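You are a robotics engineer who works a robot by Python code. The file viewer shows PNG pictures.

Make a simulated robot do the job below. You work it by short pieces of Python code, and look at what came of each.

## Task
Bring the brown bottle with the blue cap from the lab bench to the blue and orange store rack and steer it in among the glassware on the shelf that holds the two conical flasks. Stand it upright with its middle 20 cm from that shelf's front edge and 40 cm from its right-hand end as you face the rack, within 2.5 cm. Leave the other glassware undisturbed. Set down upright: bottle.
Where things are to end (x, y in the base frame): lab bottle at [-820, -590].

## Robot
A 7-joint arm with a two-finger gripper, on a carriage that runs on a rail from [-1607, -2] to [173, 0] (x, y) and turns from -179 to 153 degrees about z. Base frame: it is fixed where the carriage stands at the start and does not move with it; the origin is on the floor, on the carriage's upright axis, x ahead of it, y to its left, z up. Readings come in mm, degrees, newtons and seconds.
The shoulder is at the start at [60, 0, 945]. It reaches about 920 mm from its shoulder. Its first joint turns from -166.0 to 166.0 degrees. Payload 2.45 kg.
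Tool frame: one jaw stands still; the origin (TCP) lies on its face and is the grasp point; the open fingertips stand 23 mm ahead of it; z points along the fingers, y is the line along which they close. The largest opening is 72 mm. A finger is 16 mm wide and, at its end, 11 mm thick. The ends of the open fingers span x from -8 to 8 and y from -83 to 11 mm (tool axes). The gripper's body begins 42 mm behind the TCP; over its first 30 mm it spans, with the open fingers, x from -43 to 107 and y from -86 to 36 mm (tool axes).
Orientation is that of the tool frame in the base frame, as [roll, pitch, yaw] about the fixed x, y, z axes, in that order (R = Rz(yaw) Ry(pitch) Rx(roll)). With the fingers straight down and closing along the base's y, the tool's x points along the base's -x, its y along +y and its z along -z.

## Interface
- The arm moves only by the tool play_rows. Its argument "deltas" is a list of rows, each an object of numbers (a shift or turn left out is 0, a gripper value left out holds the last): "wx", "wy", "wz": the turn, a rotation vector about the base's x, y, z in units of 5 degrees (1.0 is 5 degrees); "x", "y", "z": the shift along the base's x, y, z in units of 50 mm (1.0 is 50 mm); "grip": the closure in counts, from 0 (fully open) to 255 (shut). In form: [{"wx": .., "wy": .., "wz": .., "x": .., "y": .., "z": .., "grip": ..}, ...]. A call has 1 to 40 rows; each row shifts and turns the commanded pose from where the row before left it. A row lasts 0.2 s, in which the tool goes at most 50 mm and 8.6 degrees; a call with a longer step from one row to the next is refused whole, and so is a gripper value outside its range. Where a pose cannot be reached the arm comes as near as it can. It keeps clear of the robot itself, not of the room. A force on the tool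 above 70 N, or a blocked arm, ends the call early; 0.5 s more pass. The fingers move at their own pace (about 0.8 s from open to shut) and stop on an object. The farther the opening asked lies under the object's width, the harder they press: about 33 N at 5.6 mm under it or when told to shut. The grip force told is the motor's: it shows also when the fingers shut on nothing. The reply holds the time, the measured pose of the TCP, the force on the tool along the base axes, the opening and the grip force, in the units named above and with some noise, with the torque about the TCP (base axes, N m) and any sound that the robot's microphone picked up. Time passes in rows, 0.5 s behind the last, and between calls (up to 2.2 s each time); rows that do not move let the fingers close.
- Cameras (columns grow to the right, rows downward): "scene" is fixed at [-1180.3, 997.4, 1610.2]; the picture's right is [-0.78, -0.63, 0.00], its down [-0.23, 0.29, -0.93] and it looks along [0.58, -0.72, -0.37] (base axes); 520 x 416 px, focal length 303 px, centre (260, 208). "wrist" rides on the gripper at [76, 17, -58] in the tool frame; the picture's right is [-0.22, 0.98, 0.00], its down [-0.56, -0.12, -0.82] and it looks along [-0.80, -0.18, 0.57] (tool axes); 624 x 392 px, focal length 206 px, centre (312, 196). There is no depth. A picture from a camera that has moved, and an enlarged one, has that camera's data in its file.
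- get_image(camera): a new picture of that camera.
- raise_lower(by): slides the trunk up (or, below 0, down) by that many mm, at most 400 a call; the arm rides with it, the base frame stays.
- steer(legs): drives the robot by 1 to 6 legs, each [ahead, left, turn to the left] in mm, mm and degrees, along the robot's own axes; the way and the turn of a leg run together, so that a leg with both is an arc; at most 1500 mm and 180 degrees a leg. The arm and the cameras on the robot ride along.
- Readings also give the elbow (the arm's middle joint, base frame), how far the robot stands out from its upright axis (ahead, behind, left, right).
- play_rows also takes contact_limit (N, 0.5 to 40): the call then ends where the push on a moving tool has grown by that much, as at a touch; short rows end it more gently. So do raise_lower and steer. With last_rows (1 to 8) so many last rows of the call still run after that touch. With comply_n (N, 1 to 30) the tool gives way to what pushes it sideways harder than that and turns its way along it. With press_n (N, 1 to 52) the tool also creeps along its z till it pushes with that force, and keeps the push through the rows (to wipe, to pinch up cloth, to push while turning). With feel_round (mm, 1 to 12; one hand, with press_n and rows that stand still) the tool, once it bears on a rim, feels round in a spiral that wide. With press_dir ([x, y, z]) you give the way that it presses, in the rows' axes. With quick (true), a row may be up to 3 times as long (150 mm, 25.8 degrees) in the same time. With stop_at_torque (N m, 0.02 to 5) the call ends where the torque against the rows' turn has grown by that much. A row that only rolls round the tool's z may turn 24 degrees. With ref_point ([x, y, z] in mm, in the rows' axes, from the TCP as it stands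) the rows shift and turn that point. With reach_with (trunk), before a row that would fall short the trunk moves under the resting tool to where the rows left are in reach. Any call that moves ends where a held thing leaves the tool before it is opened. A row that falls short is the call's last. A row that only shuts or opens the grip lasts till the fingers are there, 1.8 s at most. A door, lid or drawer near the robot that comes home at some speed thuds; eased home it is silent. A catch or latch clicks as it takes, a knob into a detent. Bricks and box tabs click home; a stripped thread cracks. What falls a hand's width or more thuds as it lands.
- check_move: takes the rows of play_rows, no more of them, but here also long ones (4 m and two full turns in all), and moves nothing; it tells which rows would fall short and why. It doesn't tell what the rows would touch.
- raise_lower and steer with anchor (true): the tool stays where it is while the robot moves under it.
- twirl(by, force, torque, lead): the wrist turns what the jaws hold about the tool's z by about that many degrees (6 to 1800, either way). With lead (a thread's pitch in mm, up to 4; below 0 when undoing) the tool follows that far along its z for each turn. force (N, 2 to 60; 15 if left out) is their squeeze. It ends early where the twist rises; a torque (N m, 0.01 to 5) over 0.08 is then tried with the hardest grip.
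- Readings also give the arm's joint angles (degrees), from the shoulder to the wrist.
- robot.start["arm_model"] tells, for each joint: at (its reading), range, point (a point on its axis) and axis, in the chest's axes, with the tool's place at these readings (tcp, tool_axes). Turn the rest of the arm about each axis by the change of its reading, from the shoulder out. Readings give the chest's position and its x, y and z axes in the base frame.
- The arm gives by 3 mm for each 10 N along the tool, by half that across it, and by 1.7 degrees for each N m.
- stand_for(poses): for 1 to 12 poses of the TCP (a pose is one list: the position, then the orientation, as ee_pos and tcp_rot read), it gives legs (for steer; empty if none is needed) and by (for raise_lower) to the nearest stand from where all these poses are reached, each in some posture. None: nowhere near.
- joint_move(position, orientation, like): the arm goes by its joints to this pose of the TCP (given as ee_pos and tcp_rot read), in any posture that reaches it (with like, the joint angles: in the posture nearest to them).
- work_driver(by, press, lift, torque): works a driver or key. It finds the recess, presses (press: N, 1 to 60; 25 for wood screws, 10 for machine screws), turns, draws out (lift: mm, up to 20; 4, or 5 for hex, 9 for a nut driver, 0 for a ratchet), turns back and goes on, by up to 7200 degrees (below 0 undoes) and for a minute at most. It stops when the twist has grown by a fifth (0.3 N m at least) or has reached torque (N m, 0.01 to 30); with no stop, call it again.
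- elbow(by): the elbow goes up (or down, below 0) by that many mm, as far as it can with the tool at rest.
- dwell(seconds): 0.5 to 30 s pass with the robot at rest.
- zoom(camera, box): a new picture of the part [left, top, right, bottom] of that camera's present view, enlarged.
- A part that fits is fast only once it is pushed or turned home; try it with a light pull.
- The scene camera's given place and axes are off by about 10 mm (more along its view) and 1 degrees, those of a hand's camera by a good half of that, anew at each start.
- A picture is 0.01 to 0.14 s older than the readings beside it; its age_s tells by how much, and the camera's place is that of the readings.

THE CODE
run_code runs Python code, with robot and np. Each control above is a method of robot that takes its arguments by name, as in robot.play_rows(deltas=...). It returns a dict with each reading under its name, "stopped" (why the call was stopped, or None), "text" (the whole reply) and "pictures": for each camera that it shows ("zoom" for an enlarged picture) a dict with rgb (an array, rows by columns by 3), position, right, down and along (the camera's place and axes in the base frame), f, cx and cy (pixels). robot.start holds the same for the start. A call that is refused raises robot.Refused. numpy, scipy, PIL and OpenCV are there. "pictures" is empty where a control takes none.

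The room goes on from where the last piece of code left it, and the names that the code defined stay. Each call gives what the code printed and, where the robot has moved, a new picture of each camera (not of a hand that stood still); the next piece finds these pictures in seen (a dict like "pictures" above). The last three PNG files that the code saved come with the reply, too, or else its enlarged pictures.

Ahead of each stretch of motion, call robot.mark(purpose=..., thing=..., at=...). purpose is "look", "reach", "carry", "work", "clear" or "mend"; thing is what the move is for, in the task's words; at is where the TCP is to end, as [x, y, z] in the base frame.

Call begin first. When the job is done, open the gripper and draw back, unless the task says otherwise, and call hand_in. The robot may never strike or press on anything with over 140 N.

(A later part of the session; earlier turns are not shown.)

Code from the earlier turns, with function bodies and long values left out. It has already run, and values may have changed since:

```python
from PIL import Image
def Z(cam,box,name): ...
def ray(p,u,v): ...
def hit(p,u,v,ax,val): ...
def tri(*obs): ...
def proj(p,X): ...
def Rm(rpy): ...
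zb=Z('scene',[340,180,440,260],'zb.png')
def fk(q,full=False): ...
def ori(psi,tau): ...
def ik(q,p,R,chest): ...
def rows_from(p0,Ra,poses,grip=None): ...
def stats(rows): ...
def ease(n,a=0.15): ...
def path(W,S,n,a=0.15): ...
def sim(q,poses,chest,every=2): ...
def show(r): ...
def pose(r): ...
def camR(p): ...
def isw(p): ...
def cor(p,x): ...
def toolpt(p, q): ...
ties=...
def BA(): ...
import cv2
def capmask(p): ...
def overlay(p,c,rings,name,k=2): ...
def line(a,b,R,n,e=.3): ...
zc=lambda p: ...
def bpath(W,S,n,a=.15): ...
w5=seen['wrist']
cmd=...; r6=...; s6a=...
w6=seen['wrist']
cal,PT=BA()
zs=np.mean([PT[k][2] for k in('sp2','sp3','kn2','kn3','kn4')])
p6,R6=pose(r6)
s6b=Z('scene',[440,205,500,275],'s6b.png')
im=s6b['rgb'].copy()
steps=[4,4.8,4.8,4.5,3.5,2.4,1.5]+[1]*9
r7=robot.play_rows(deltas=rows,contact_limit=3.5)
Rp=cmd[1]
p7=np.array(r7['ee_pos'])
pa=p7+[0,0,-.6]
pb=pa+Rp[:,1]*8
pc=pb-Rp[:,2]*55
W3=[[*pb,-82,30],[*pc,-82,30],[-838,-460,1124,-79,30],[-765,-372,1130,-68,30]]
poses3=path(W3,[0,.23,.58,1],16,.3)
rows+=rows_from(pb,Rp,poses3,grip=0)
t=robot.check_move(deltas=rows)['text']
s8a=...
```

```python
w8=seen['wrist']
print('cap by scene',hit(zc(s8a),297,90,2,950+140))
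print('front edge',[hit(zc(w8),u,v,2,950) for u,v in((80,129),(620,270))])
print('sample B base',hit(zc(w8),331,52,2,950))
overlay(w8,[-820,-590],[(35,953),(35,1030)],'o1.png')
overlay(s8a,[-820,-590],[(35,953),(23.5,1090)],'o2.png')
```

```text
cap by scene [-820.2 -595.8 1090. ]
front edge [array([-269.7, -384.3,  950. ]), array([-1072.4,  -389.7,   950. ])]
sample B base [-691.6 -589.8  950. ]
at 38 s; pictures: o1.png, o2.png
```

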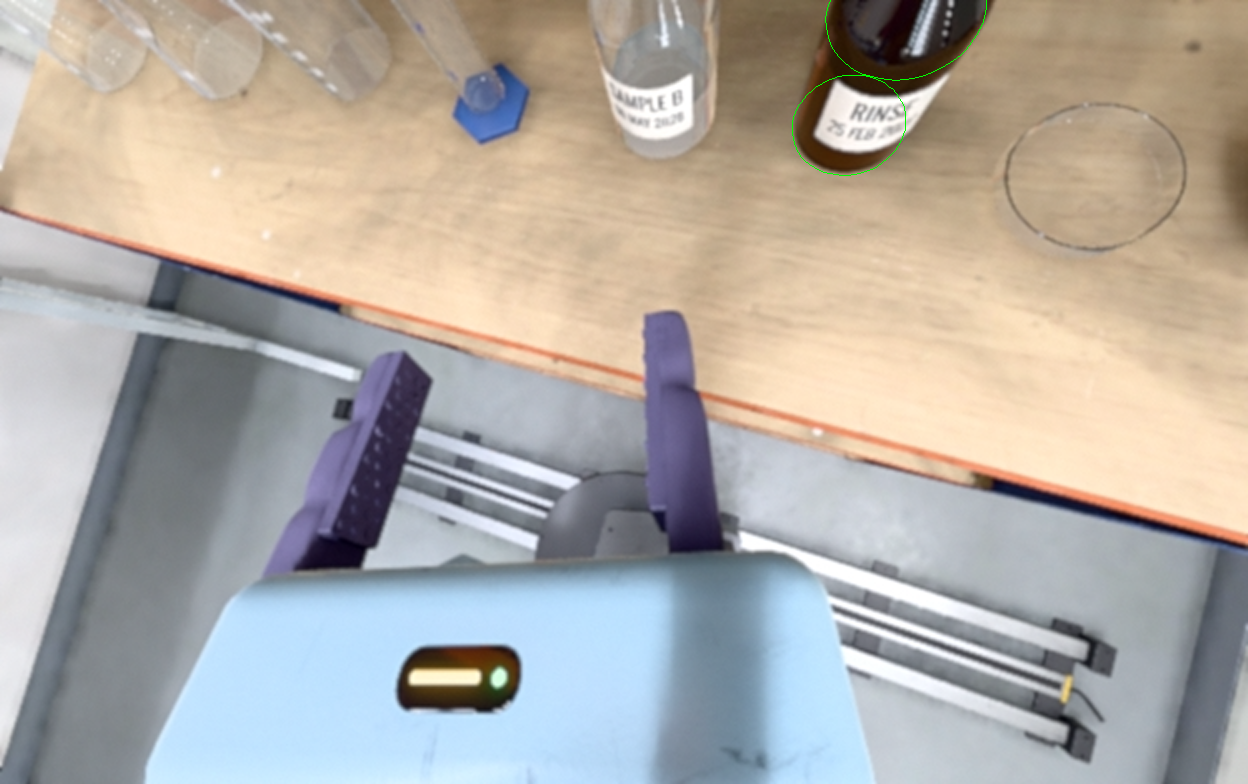

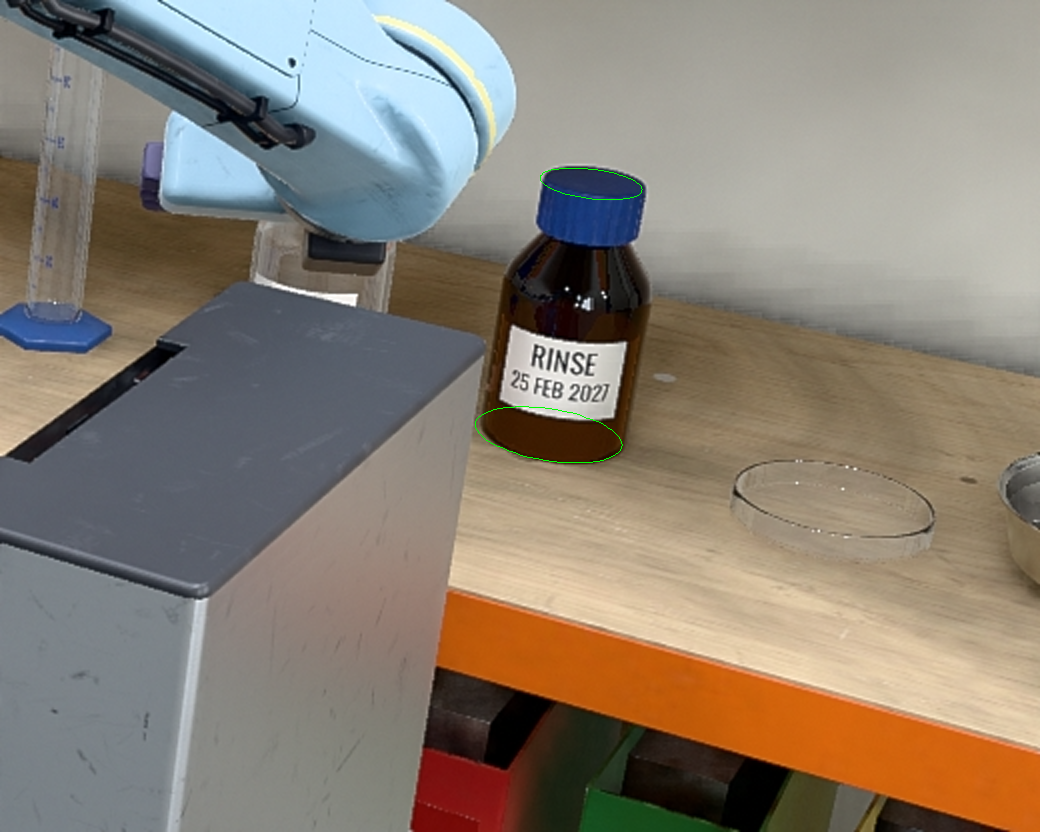

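Request:
hand_in()

```text
Handed in.
```

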